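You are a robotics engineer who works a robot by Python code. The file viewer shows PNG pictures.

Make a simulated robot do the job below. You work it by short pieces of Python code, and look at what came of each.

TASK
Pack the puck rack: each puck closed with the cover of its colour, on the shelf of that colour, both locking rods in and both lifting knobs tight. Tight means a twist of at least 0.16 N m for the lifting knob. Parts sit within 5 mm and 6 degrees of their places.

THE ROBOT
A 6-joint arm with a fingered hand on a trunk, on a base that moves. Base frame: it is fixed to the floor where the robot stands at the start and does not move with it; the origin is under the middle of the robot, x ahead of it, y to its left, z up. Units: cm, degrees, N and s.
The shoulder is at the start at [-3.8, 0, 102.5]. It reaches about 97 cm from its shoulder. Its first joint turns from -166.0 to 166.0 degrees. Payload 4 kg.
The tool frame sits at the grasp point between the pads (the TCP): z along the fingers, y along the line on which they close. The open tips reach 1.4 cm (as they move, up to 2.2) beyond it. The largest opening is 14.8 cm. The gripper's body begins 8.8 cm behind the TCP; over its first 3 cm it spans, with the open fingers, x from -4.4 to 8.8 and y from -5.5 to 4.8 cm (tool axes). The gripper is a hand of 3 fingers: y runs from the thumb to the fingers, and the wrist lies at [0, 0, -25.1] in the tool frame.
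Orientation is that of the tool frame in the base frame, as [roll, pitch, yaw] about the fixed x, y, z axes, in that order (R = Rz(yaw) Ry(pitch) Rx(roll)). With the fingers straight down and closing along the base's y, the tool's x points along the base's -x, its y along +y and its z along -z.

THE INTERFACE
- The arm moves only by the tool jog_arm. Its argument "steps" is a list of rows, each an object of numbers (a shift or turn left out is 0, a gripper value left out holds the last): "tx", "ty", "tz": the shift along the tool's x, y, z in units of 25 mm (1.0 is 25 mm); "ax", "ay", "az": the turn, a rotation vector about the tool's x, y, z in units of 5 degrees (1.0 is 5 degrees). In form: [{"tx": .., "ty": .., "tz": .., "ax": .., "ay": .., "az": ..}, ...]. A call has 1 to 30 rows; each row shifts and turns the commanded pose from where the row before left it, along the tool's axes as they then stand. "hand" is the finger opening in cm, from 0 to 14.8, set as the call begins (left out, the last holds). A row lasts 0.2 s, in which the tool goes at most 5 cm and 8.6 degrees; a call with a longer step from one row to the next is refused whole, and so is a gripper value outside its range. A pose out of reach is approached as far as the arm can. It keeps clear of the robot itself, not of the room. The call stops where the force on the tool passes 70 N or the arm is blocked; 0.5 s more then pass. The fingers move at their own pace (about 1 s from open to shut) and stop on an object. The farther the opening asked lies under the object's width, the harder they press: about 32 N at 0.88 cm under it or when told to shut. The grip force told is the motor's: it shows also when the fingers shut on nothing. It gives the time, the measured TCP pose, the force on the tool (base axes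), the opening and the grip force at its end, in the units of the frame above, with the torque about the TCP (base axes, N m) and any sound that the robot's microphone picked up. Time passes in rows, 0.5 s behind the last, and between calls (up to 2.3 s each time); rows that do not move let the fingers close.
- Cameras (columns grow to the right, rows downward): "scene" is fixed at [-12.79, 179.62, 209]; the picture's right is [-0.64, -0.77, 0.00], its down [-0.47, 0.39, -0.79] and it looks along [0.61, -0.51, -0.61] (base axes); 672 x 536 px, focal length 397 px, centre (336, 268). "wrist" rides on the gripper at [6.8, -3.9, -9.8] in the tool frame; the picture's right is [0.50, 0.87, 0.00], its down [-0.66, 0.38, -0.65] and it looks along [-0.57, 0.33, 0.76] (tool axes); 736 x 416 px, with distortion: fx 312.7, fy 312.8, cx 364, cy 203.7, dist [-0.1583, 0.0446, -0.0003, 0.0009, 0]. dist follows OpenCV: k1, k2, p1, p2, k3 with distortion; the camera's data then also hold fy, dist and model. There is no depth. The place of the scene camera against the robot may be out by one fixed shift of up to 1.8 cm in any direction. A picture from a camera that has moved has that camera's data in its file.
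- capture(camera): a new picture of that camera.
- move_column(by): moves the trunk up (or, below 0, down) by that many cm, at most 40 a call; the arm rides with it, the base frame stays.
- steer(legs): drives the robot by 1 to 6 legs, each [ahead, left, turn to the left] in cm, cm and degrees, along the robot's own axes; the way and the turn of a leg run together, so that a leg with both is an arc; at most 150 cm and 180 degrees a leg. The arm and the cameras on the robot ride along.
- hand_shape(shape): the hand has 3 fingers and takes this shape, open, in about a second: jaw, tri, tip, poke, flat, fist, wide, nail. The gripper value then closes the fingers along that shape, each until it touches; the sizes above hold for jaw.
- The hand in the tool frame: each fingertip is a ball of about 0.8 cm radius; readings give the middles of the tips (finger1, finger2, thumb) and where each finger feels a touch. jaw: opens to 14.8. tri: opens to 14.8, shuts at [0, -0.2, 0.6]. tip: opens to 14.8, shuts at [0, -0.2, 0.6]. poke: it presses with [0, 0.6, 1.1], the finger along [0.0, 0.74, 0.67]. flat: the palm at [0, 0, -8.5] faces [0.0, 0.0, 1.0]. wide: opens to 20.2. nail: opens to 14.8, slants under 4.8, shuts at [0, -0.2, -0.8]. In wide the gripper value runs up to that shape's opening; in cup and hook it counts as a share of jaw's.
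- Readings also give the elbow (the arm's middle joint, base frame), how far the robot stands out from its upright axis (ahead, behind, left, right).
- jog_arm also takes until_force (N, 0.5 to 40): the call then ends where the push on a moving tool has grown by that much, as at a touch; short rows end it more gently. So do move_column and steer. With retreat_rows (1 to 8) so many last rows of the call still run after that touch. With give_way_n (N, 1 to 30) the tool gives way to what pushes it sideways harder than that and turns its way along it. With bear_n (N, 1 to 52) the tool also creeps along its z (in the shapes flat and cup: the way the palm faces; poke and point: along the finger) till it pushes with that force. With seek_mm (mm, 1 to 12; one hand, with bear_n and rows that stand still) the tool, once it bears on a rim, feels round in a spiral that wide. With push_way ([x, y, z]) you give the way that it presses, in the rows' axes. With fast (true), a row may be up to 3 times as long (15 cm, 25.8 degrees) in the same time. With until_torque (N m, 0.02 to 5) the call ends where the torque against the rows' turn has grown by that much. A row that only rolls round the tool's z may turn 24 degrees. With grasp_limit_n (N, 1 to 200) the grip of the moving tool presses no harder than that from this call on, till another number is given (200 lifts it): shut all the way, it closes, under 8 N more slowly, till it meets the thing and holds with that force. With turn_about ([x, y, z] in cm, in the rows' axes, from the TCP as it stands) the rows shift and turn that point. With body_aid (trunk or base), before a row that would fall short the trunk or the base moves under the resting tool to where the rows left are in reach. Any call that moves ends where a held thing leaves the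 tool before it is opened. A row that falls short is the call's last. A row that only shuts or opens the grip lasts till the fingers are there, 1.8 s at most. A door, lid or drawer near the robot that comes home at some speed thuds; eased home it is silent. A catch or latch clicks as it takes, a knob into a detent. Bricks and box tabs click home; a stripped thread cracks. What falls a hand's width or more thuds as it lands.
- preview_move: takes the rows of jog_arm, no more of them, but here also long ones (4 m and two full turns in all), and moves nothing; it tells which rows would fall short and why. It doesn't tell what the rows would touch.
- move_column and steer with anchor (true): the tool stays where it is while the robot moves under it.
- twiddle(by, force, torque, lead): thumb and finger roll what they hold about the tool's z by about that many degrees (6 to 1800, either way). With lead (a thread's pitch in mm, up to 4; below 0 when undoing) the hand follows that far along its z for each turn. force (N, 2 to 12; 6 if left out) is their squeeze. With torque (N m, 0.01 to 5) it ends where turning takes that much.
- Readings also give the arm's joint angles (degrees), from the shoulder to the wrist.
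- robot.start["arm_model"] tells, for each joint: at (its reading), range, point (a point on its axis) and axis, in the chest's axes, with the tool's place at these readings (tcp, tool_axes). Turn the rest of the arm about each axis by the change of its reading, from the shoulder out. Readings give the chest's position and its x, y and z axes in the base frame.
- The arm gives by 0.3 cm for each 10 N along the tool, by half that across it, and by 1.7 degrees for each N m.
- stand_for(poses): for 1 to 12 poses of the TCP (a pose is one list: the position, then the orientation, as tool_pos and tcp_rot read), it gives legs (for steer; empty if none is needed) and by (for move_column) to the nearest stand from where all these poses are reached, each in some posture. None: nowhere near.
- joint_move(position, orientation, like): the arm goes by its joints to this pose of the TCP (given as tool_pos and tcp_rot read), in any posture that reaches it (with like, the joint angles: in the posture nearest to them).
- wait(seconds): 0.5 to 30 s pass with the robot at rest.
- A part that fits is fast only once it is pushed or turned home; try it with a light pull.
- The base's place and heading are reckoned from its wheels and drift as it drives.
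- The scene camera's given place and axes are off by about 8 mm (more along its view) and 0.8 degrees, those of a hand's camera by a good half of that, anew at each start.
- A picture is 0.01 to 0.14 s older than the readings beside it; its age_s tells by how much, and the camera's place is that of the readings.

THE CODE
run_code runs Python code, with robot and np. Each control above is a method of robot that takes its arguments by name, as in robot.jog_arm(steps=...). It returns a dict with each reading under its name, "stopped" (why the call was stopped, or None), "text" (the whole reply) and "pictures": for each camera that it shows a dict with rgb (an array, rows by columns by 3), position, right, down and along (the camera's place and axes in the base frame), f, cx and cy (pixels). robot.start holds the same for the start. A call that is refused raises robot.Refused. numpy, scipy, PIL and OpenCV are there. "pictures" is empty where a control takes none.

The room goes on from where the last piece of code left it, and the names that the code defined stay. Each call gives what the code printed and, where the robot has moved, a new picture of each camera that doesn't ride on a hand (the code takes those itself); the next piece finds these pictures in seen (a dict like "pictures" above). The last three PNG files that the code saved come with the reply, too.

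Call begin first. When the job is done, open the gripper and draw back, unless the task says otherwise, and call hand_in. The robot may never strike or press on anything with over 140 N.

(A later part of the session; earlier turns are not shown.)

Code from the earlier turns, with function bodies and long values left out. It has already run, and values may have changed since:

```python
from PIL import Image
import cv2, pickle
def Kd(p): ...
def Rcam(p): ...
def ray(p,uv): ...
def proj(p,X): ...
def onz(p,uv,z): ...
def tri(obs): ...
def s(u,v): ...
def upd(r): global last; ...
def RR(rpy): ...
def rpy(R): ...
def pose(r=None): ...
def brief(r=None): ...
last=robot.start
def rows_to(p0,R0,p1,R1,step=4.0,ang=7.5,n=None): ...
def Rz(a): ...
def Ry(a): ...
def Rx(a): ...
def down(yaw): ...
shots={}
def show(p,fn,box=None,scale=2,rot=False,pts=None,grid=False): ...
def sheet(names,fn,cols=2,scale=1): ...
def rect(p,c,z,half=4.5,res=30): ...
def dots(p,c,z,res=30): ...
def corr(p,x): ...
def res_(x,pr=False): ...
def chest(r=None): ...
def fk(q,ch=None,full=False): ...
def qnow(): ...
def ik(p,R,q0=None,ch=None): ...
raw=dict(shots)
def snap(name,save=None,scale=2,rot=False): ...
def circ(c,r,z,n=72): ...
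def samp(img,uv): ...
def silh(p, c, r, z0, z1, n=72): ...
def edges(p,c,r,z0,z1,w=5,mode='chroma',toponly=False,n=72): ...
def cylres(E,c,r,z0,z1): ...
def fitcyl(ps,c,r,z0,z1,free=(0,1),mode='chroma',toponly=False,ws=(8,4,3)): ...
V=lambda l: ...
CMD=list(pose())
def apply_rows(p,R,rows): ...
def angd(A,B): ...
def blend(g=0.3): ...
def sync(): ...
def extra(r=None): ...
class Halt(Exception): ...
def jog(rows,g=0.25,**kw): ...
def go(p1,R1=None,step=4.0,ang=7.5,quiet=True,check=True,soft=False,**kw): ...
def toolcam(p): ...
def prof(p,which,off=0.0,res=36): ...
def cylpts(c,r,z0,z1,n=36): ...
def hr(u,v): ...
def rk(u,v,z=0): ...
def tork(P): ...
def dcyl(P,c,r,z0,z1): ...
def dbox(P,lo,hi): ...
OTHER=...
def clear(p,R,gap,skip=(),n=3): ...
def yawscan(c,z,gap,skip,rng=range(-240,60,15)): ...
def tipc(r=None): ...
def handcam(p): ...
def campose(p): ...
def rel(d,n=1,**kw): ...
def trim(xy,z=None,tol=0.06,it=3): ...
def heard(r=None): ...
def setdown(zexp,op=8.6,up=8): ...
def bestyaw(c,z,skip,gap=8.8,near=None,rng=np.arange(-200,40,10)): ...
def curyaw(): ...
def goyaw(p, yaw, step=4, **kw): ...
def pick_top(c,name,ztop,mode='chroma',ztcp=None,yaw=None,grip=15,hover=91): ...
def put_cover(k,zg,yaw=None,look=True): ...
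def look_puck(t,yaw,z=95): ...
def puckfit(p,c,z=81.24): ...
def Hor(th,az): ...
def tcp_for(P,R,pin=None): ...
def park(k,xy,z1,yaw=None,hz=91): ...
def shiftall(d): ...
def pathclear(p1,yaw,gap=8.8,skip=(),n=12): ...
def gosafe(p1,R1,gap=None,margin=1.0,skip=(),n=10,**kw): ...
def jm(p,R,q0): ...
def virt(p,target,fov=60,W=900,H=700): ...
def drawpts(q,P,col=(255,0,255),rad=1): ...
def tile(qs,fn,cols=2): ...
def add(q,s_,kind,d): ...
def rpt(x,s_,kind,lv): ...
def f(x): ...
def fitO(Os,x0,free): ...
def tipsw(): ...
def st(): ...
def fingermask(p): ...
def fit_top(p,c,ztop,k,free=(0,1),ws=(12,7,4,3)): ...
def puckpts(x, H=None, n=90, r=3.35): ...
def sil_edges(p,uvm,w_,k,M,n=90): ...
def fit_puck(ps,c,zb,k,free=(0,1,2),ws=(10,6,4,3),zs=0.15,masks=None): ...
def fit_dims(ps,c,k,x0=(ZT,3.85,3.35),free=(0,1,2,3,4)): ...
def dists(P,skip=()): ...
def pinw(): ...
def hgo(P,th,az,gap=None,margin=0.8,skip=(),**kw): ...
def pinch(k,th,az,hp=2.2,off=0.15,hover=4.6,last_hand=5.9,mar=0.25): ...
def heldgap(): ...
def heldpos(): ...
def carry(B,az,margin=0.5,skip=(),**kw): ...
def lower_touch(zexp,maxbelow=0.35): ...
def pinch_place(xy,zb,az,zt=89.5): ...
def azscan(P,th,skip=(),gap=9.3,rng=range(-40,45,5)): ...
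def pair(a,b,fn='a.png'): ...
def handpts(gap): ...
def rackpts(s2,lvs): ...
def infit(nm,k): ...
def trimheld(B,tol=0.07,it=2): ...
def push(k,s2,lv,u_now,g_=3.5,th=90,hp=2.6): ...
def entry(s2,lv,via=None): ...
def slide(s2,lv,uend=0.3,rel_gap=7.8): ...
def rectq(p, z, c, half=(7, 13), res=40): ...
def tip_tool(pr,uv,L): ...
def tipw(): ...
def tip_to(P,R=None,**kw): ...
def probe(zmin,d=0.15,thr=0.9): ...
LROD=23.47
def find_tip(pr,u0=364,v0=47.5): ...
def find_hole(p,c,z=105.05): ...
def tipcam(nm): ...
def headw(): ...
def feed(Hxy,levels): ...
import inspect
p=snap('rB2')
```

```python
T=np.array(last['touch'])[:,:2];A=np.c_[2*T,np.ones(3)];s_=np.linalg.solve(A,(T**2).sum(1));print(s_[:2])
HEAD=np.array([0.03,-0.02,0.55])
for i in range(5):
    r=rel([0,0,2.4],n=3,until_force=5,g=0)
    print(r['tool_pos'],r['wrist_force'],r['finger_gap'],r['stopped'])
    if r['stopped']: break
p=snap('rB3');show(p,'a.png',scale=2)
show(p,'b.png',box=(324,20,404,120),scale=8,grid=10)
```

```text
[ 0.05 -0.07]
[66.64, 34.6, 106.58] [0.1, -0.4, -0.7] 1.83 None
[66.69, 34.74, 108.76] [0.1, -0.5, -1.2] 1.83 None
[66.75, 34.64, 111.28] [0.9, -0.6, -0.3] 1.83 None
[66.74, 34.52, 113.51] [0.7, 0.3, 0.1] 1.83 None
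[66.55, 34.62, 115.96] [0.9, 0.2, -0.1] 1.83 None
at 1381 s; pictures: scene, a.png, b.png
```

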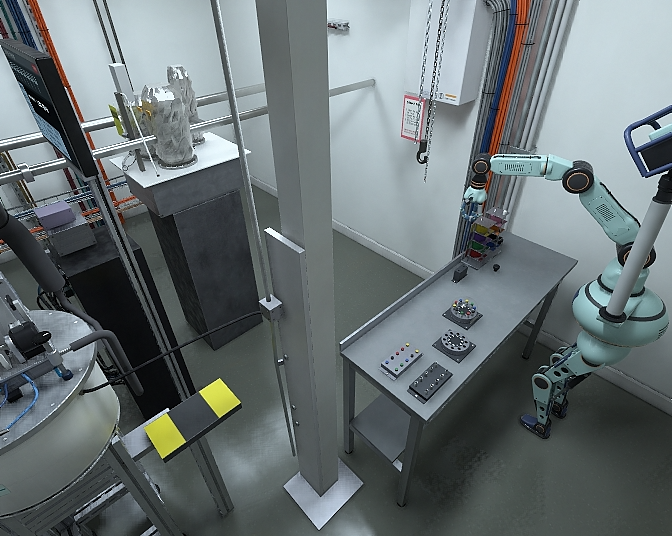

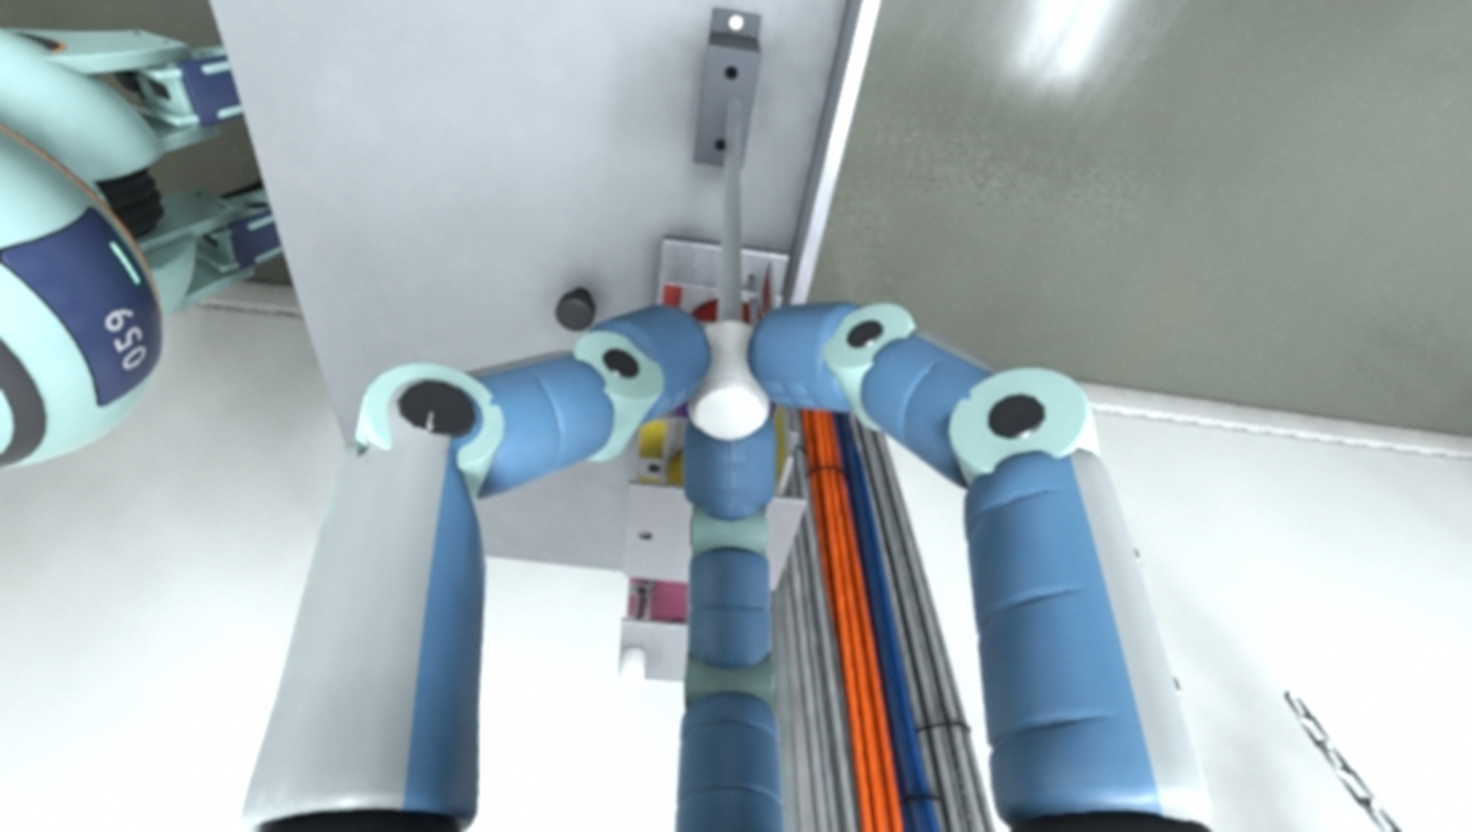

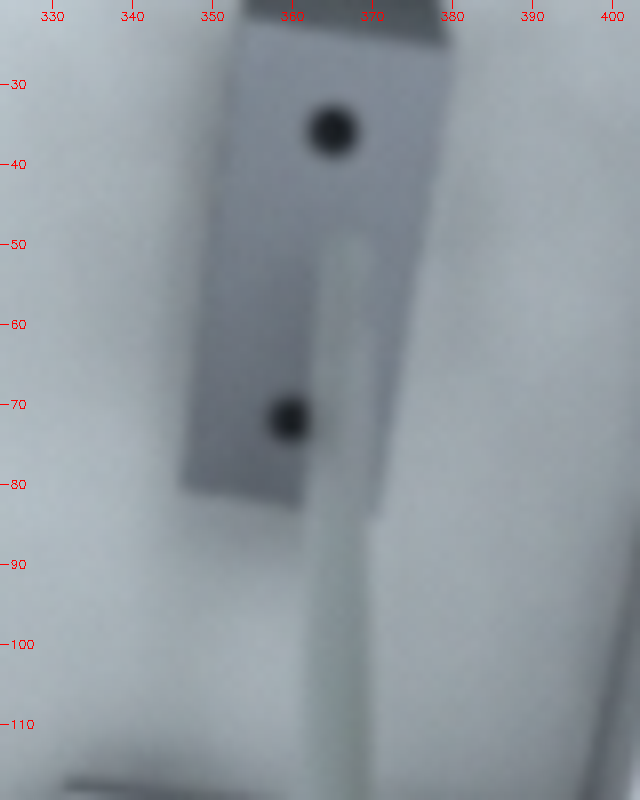

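```python
go((60,28,120),down(-110),step=2.5)
go((59,20,130.5),down(-110),step=2.5)
p=snap('rB4');show(p,'a.png',box=(324,20,404,120),scale=8,grid=10)
print(find_tip(raw['rB4'],366,48.5))
go((64.6,15.8,130.3),down(-110),step=1.5)
upd(robot.wait(seconds=0.6))
p=snap('rB5');show(p,'b.png',scale=2);show(p,'c.png',box=(324,10,404,110),scale=8,grid=10)
print(find_tip(raw['rB5'],366,48.5));brief()
```

```text
(array([360.01,  47.  ]), np.float64(-8.6))
(array([362.66,  55.  ]), np.float64(-5.1))
t 1386.1 pos [64.63, 15.96, 130.31] rot [179.8, 0.1, 69.6] F [-0.9, 0.9, -0.2] T [0.01, -0.01, 0.0] gap 1.85 grip 14.0 stop None
at 1386 s; pictures: scene, a.png, b.png, c.png
```

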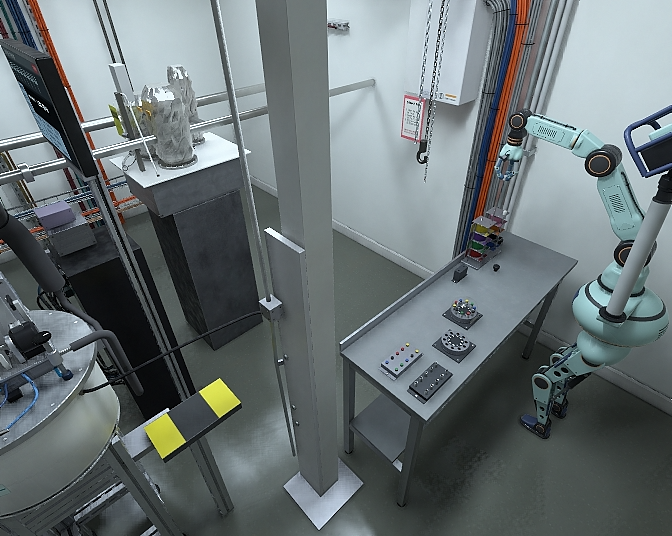

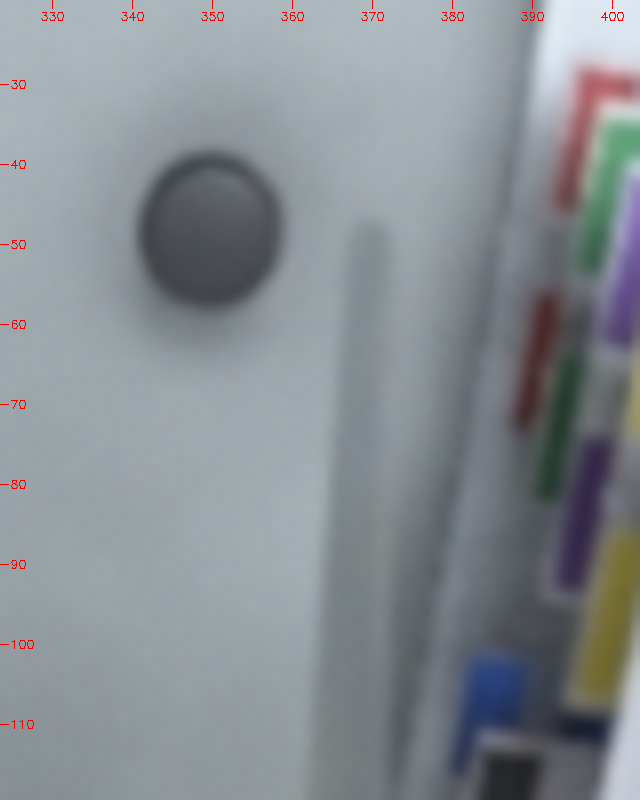

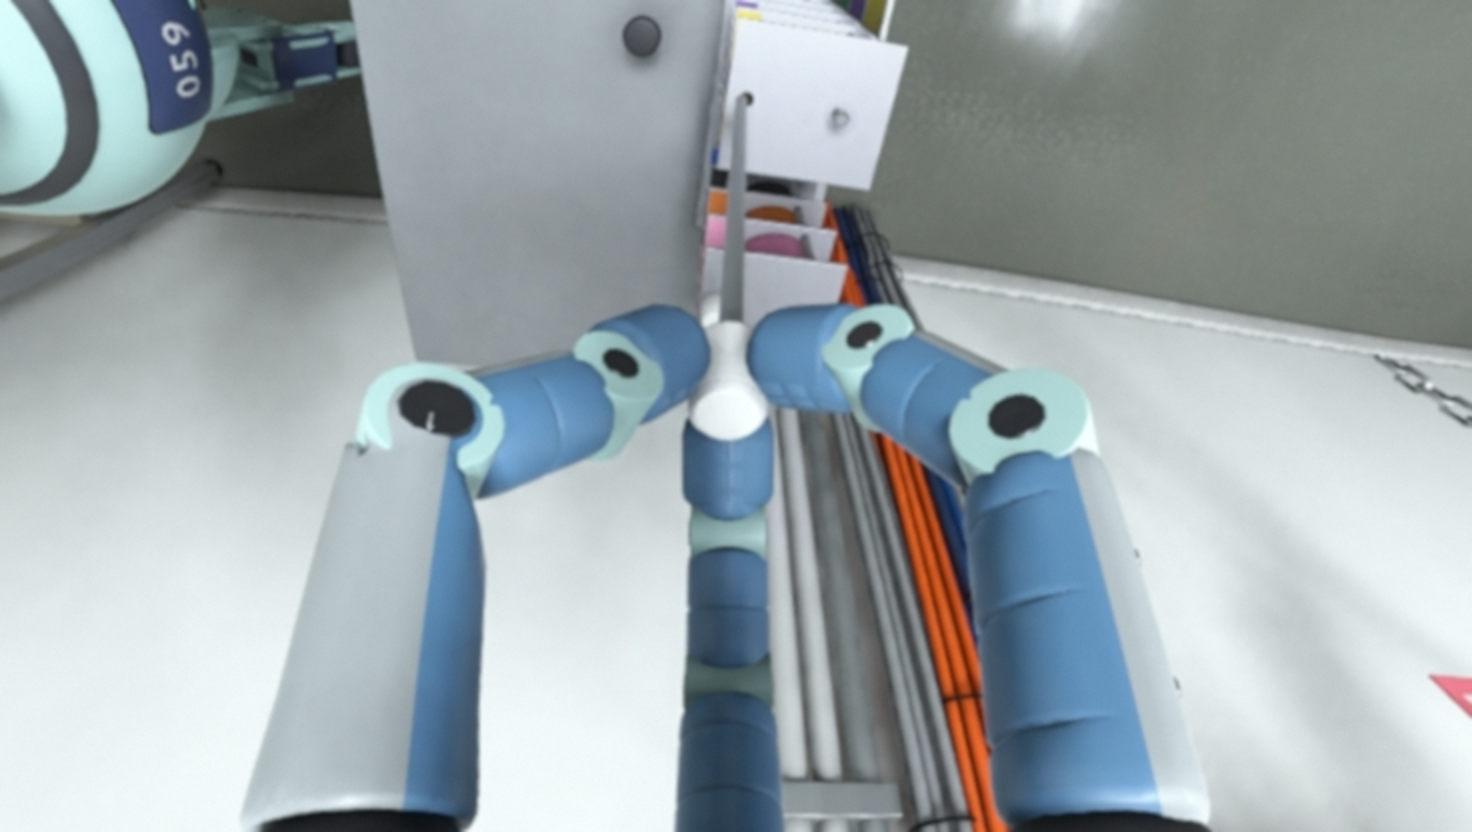

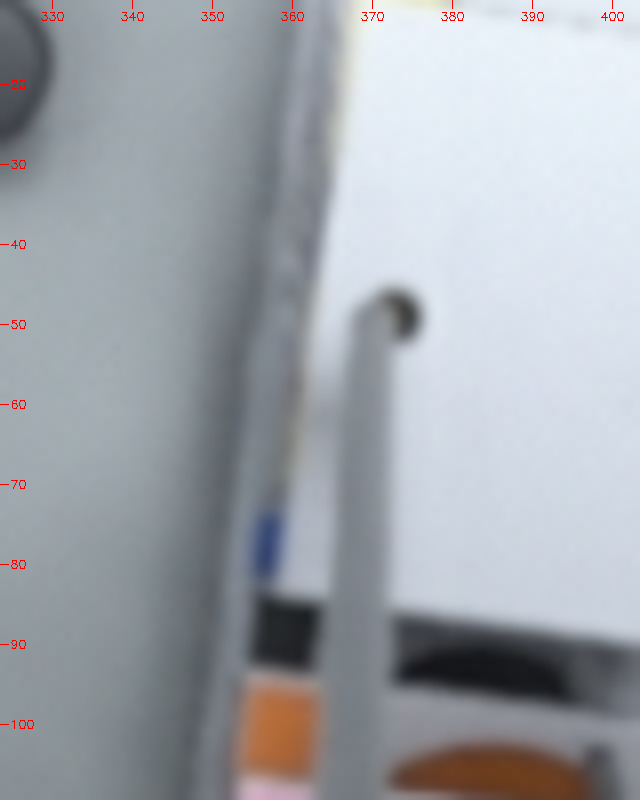

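```python
go((66.4,15.9,129.9),down(-110),step=0.6)
upd(robot.wait(seconds=0.6))
p=snap('rB6');show(p,'c.png',box=(324,10,404,110),scale=8,grid=10)
uv,w=find_tip(raw['rB6'],370,47);print(uv,w)
TIP=tip_tool(raw['rB6'],uv,LROD);print('TIP',TIP,tipw(),tipcam('rB6'))
print(find_hole(p,rk(0,6.49,105.05)[:2]),rk(0,6.49,105.05))
brief()
```

```text
[370.18  49.6 ] 5.4
TIP [ 0.5   0.52 23.47] [ 67.14  16.17 106.42] (array([ 67.08,  16.05, 106.46]), array([ 66.39,  15.82, 129.38]))
(array([65.69, 15.64]), np.float64(0.74)) [ 65.66  15.78 105.05]
t 1387.8 pos [66.43, 15.85, 129.89] rot [179.9, -0.1, 70.1] F [0.1, 0.6, -0.7] T [0.0, -0.01, 0.01] gap 1.85 grip 14.2 stop None
at 1388 s; pictures: scene, c.png
```

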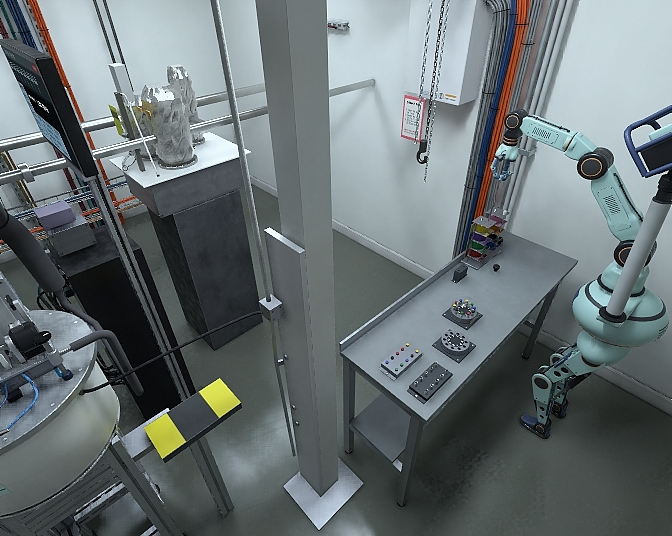

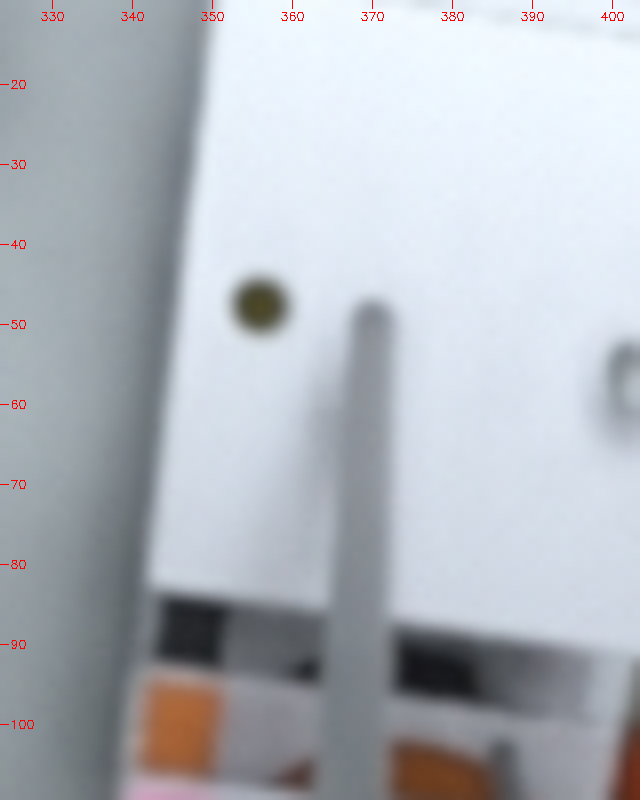

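```python
rel([-0.4,-0.25,-0.95],n=3,until_force=2,g=0)
upd(robot.wait(seconds=0.6))
p=snap('rB7');show(p,'a.png',box=(334,20,404,90),scale=8,grid=10)
uv,w=find_tip(raw['rB7'],370,47);print(uv,w)
TIP=tip_tool(raw['rB7'],uv,LROD);tc=tipcam('rB7')[0];print('TIP',TIP,tipw(),tc)
HL,dd=find_hole(p,(65.69,15.64));print(HL,dd)
d=HL-tc[:2];print(d)
rel([d[0],d[1],0],n=3,g=0)
upd(robot.wait(seconds=0.8))
p=snap('rB8');show(p,'b.png',box=(345,25,395,75),scale=12,grid=10,pts=proj(p,np.array([[HL[0],HL[1],105.05]])))
print(tipcam('rB8'),tipw());brief()
```

```text
[370.13  49.6 ] 5.5
TIP [ 0.5   0.51 23.47] [ 66.77  15.96 105.46] [ 66.61  15.84 105.53]
[65.61 15.71] 0.74
[-1.   -0.14]
(array([ 65.55,  15.62, 105.63]), array([ 64.84,  15.43, 128.55])) [ 65.61  15.67 105.49]
t 1391.1 pos [64.91, 15.35, 128.96] rot [179.9, -0.1, 70.1] F [0.0, 0.2, -0.3] T [0.01, 0.0, 0.02] gap 1.81 grip 14.2 stop None
at 1391 s; pictures: scene, a.png, b.png
```

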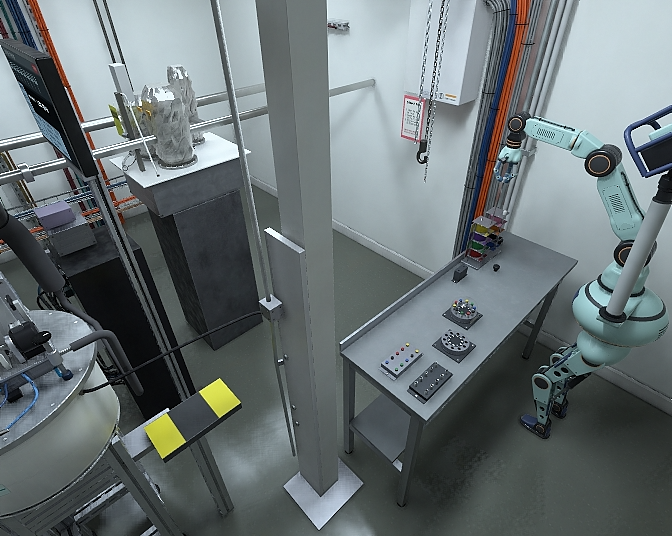

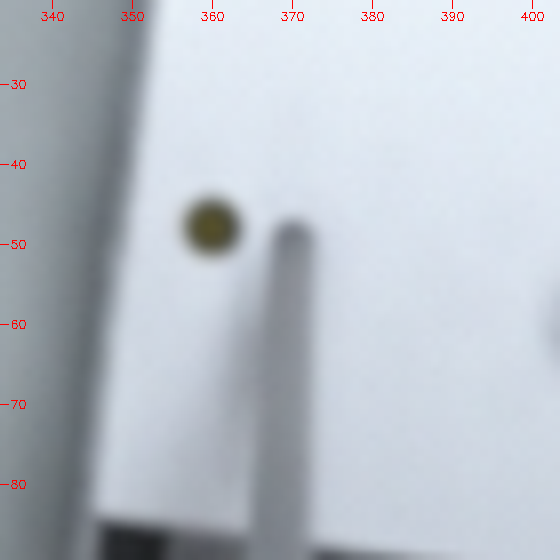

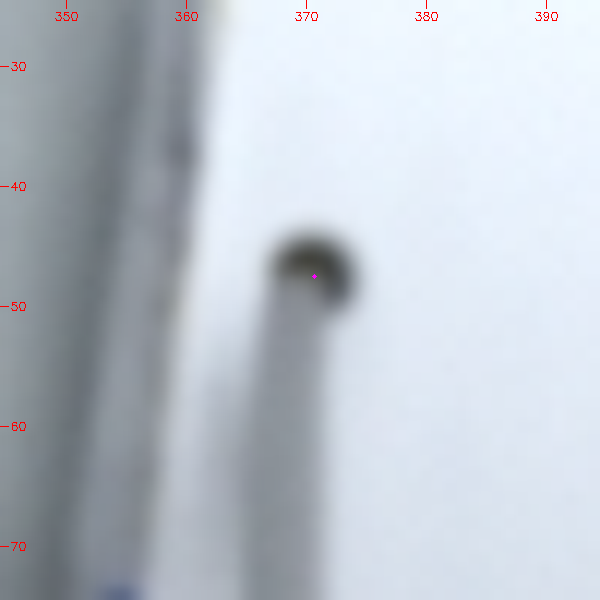

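```python
TIP=tip_tool(raw['rB8'],np.array([369.3,49.8]),LROD);tc=tipcam('rB8')[0]
h=onz(shots['rB8'],np.array([370.4,47.3]),105.05);h=np.array(h).ravel();d=h[:2]-tc[:2];print(TIP,tc,h,d)
rel([d[0],d[1],-0.2],n=2,g=0)
upd(robot.wait(seconds=0.8))
p=snap('rB9');show(p,'a.png',box=(345,25,395,75),scale=12,grid=10)
t=probe(104.0)
p=snap('rB10');show(p,'b.png',box=(345,25,395,75),scale=12,grid=10);print(headw(),tipw());brief()
```

```text
[ 0.44  0.45 23.47] [ 65.47  15.59 105.63] [ 65.57  15.72 105.05] [0.1  0.13]
 free at [ 65.76  15.83 103.9 ] [-0.06, -0.17, -0.88]
[ 65.09  15.6  126.82] [ 65.76  15.83 103.9 ]
t 1403.9 pos [65.1, 15.56, 127.37] rot [179.8, -0.1, 70.1] F [0.3, -1.4, -0.8] T [0.01, 0.01, 0.0] gap 1.8 grip 14.3 stop None
at 1404 s; pictures: scene, a.png, b.png
```

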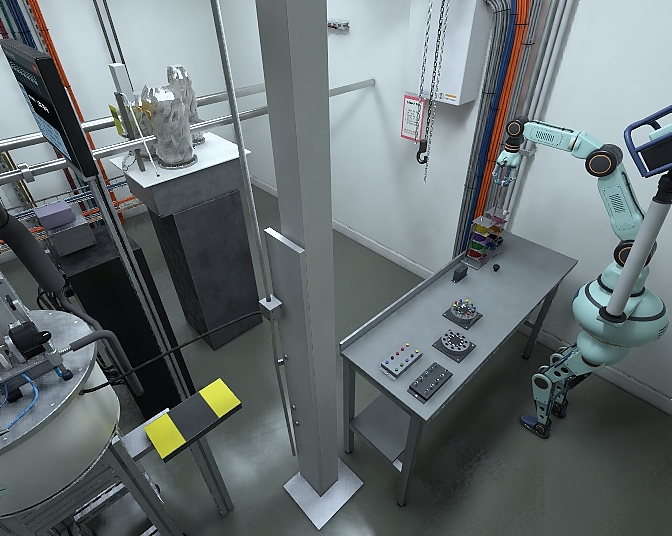

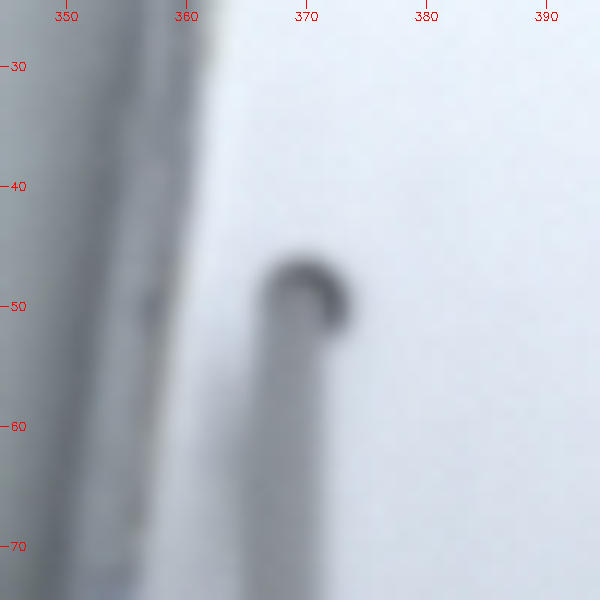

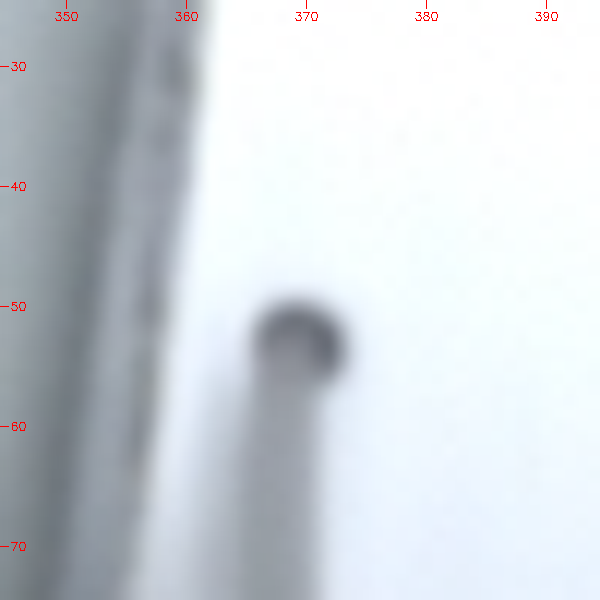

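```python
HL=np.array([65.66,15.76])
d=HL-headw()[:2];print(d)
r=rel([d[0],d[1],-0.6],n=5,until_force=2.5,g=0);print(headw(),r['wrist_force'],r['stopped'])
feed(HL,(100.05,95.05))
p=snap('rB11');show(p,'a.png',scale=2);brief()
```

```text
[0.57 0.16]
[ 65.64  15.8  126.07] [-0.1, 0.4, -0.5] None
100.05 [ 65.68  15.8  123.68] [-0.3, 0.6, -0.8] None
 free at [66.22 16.01 99.16] [-0.06, 0.12, -0.59]
95.05 [ 65.75  15.78 118.59] [-0.5, -0.2, -1.1] None
 free at [66.41 15.94 94.15] [0.09, -0.48, -0.28]
t 1423.6 pos [65.79, 15.66, 117.62] rot [179.9, -0.1, 70.1] F [-0.5, 0.3, -1.0] T [0.04, 0.0, 0.03] gap 1.78 grip 13.9 stop None
at 1424 s; pictures: scene, a.png
```

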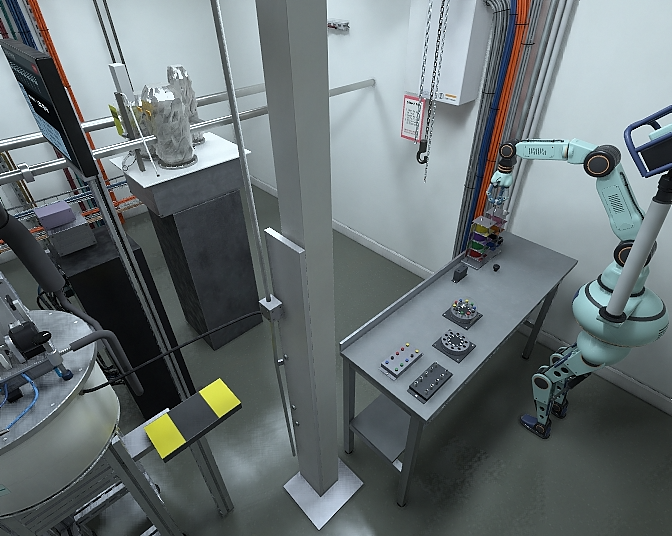

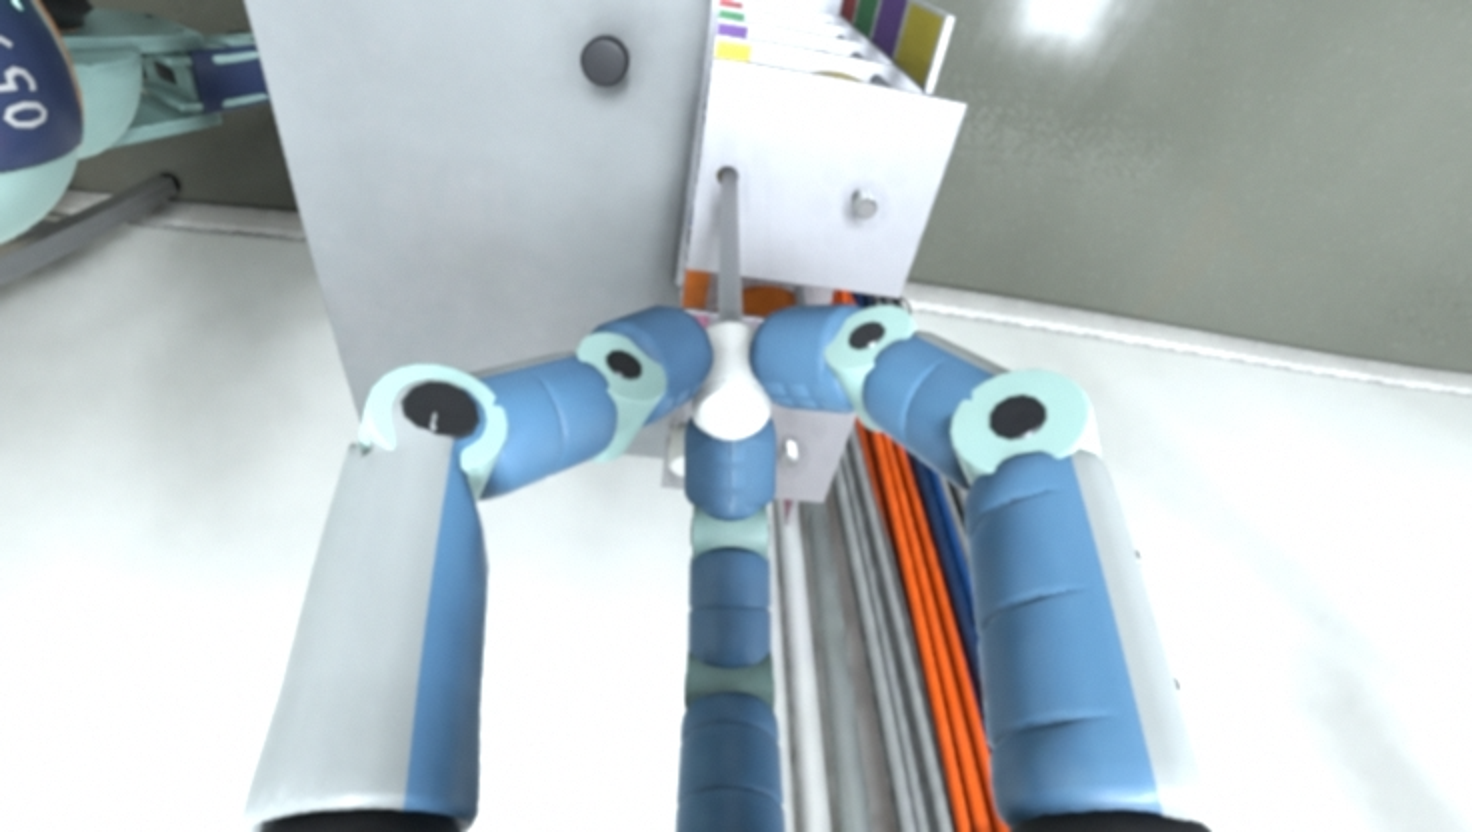

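```python
HL=np.array([65.62,15.76])
feed(HL,(90.05,85.05))
t=probe(82.7,d=0.15,thr=1.5)
p=snap('rB12');show(p,'a.png',scale=2);brief();print(last['touch'])
```

```text
90.05 [ 65.58  15.96 113.65] [0.1, 0.6, 0.0] None
 free at [66.29 16.14 89.17] [0.04, -0.17, -0.62]
85.05 [ 65.72  15.76 108.54] [0.1, 0.0, -1.4] None
 free at [66.23 16.02 84.22] [-0.15, 0.0, -0.42]
 touch [66.24 16.   83.11] [1.35, 0.63, 4.17] [65.58, 15.73, 106.58] []
t 1451.9 pos [65.58, 15.73, 106.58] rot [179.8, -0.1, 70.1] F [1.3, 0.2, 4.9] T [0.0, 0.03, -0.02] gap 1.84 grip 13.9 stop None
[[0.68, 0.44, 0.49], [-0.64, 0.35, 0.31], [0.0, -0.74, 0.39]]
at 1452 s; pictures: scene, a.png
```

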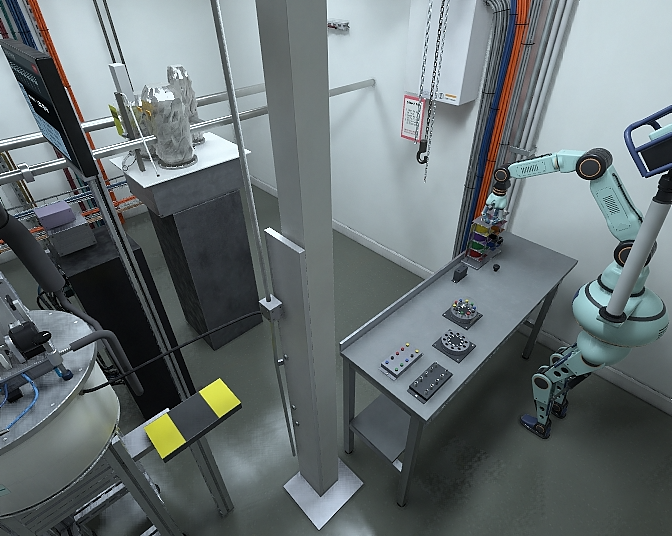

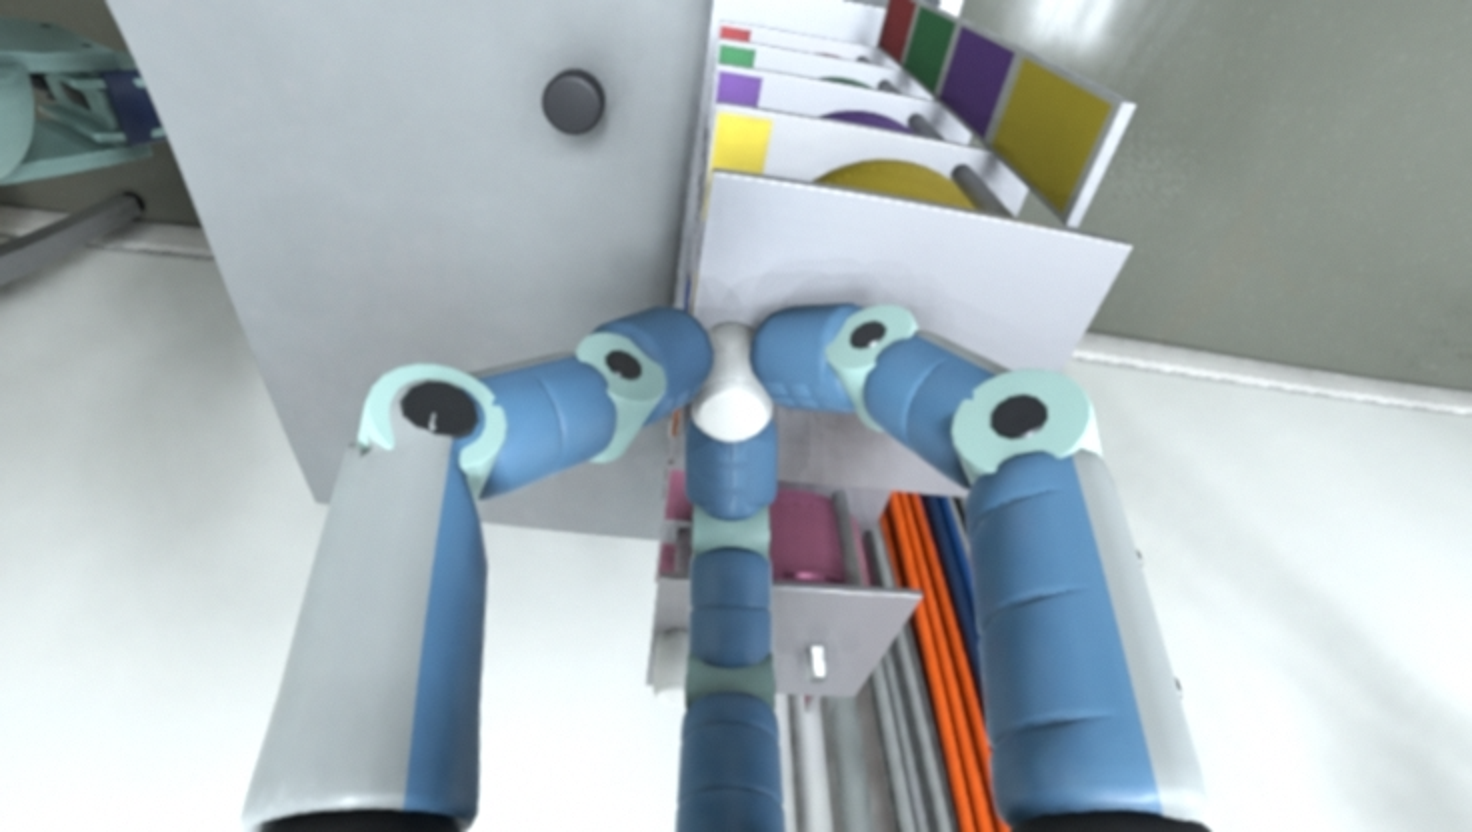

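```python
r=rel([0,0,0.2],n=1,g=0)
jog([{},{}],hand=2.4,g=0);jog([{},{}],hand=3.4,g=0)
r=rel([0,0,4],n=4,until_force=4);print(r['stopped'])
OTHER.pop('rods2',None);OTHER['rodL']=((65.64,15.76),0.85,107.4)
go((66,16,114),down(-110),hand=8)
p=snap('rB13');show(p,'a.png',scale=2)
go((62,12,114),down(-45))
p=snap('rB14');show(p,'b.png',scale=2);brief()
```

```text
None
t 1459.3 pos [62.0, 11.97, 113.92] rot [-179.7, 0.0, 135.3] F [-0.4, -0.2, 0.3] T [-0.02, 0.02, 0.01] gap 7.95 grip 0.1 stop None
at 1459 s; pictures: scene, a.png, b.png
```

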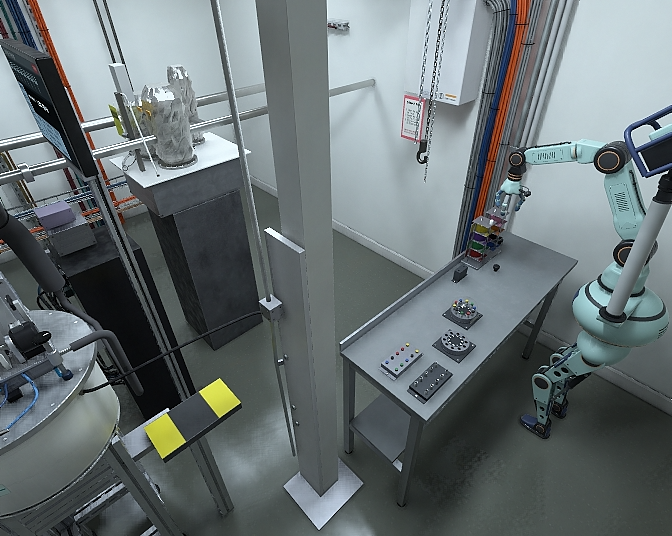

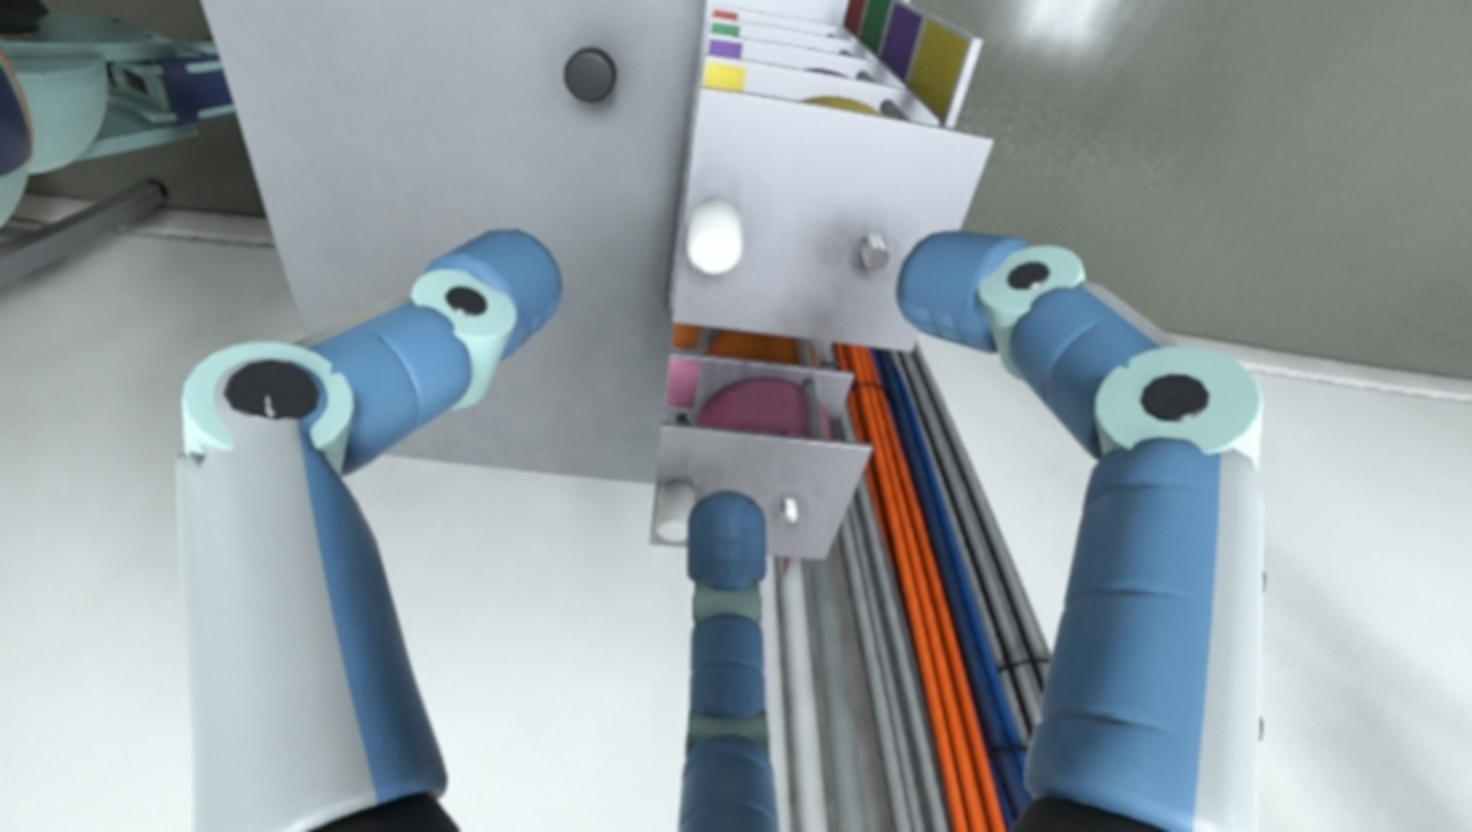

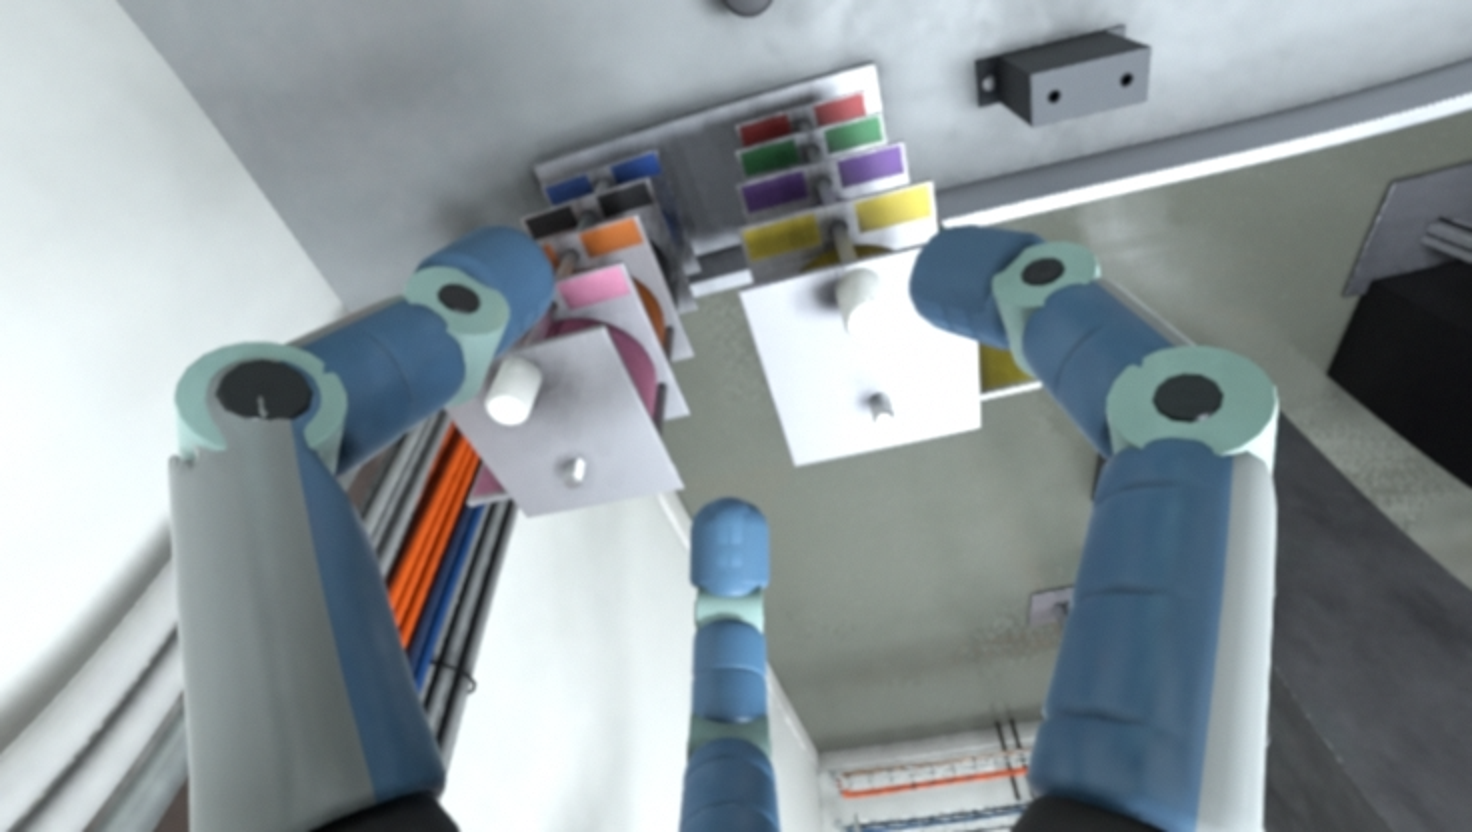

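```python
SL=rk(5.18,6.49,105.05);SR=rk(5.18,-6.49,105.05);print(SL,SR)
ims=[]
for nm,S,yaws in (('sL',SL,(-30,-110,-190)),('sR',SR,(-190,-110,-30))):
    go((S[0],S[1],112.5),CMD[1].copy())
    for y in yaws:
        goyaw((S[0],S[1],111.0),y)
        upd(robot.wait(seconds=0.6))
        p=snap('%s%d'%(nm,-y))
        v=virt(p,(S[0],S[1],105.6),fov=14,W=400,H=400)
        a=v['rgb'].copy()
        for q in proj(v,np.array([[S[0],S[1],105.05],[S[0],S[1],106.2]])): cv2.circle(a,(int(round(q[0])),int(round(q[1]))),2,(255,0,255),-1)
        ims.append(a)
Image.fromarray(np.vstack([np.hstack(ims[:3]),np.hstack(ims[3:])])).save('a.png')
brief()
```

```text
[ 70.84  15.96 105.05] [ 71.29   2.99 105.05]
t 1476.9 pos [71.38, 3.19, 111.03] rot [179.8, 0.1, 150.1] F [0.4, -0.1, -0.1] T [0.01, 0.0, 0.0] gap 7.96 grip 0.0 stop None
at 1477 s; pictures: scene, a.png
```

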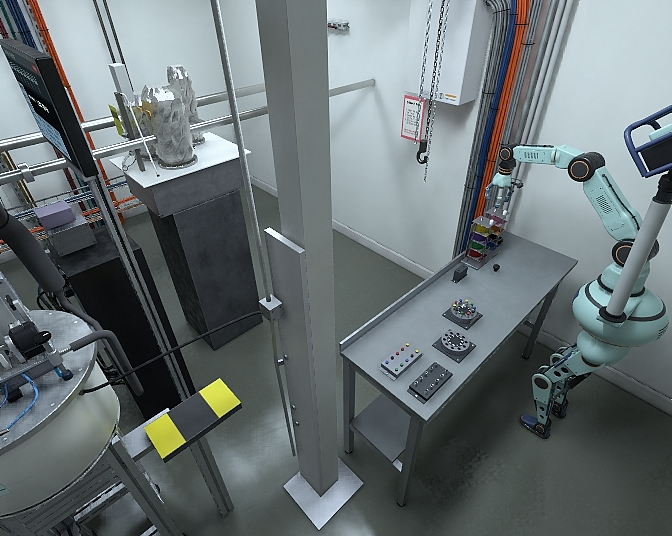

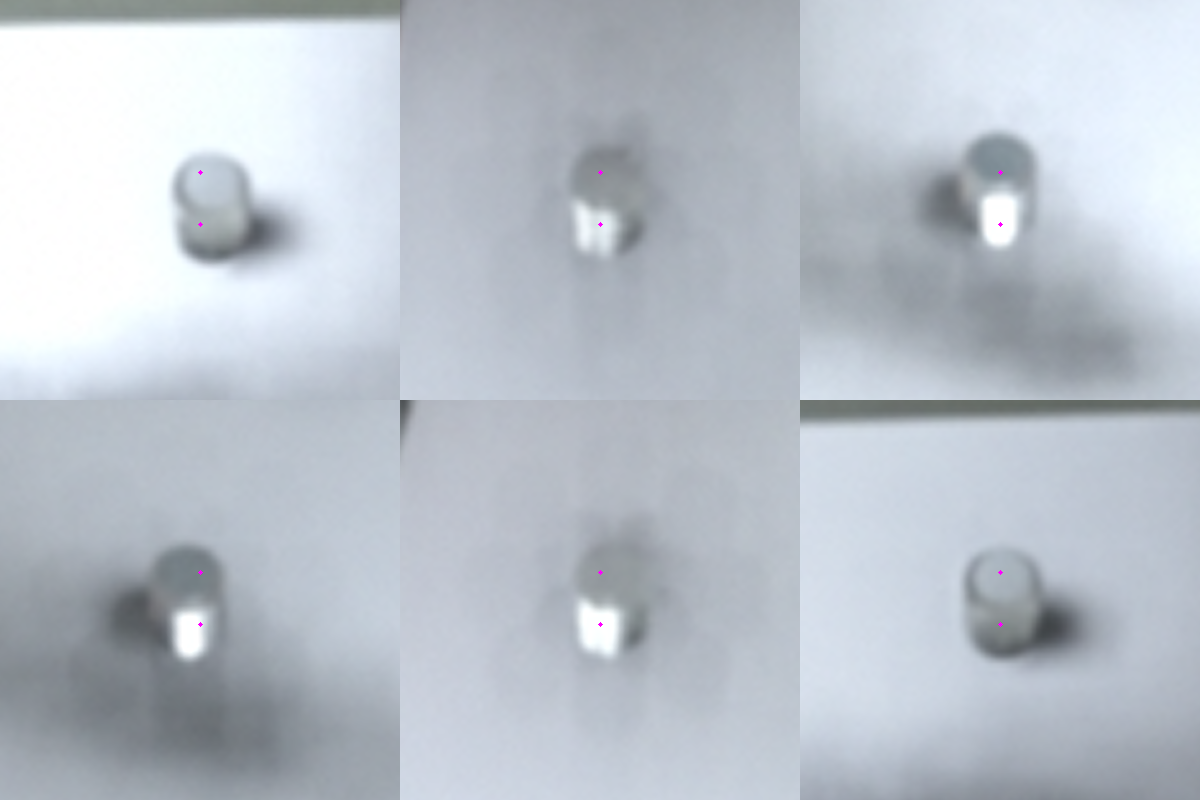

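```python
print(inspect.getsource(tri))
def vv(nm,S): return virt(shots[nm],(S[0],S[1],105.6),fov=14,W=400,H=400)
oL=[(vv('sL30',SL),(211,184)),(vv('sL110',SL),(209,176)),(vv('sL190',SL),(200,162))]
oR=[(vv('sR190',SR),(187,175)),(vv('sR110',SR),(211,173)),(vv('sR30',SR),(203,179))]
for o in (oL,oR):
    A=np.zeros((3,3));b=np.zeros(3)
    for p,uv in o:
        d=ray(p,np.array(uv,float))[0];d/=np.linalg.norm(d);M=np.eye(3)-np.outer(d,d);A+=M;b+=M@p['position']
    X=np.linalg.solve(A,b);print(X,[np.array(onz(p,np.array(uv,float),X[2])).ravel() for p,uv in o])
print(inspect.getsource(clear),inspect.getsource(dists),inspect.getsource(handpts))
```

```text
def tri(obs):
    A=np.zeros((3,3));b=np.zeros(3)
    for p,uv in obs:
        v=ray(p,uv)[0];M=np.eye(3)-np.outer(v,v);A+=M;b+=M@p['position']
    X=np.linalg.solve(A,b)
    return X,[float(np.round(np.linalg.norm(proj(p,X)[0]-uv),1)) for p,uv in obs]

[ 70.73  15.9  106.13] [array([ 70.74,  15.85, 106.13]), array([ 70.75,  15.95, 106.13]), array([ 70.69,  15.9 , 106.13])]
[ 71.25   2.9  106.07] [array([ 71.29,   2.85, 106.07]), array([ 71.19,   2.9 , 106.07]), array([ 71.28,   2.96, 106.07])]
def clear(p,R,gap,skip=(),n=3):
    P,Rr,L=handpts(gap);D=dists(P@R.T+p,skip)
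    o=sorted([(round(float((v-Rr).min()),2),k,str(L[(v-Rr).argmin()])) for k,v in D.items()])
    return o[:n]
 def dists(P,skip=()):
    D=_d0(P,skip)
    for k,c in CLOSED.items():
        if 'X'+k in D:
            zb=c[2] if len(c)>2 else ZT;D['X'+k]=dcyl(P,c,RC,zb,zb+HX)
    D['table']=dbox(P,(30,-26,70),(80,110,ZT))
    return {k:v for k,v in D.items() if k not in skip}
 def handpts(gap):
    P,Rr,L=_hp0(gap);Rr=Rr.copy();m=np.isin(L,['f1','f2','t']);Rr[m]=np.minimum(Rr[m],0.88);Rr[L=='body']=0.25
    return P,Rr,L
at 1477 s; pictures: none, as the robot has not moved
```

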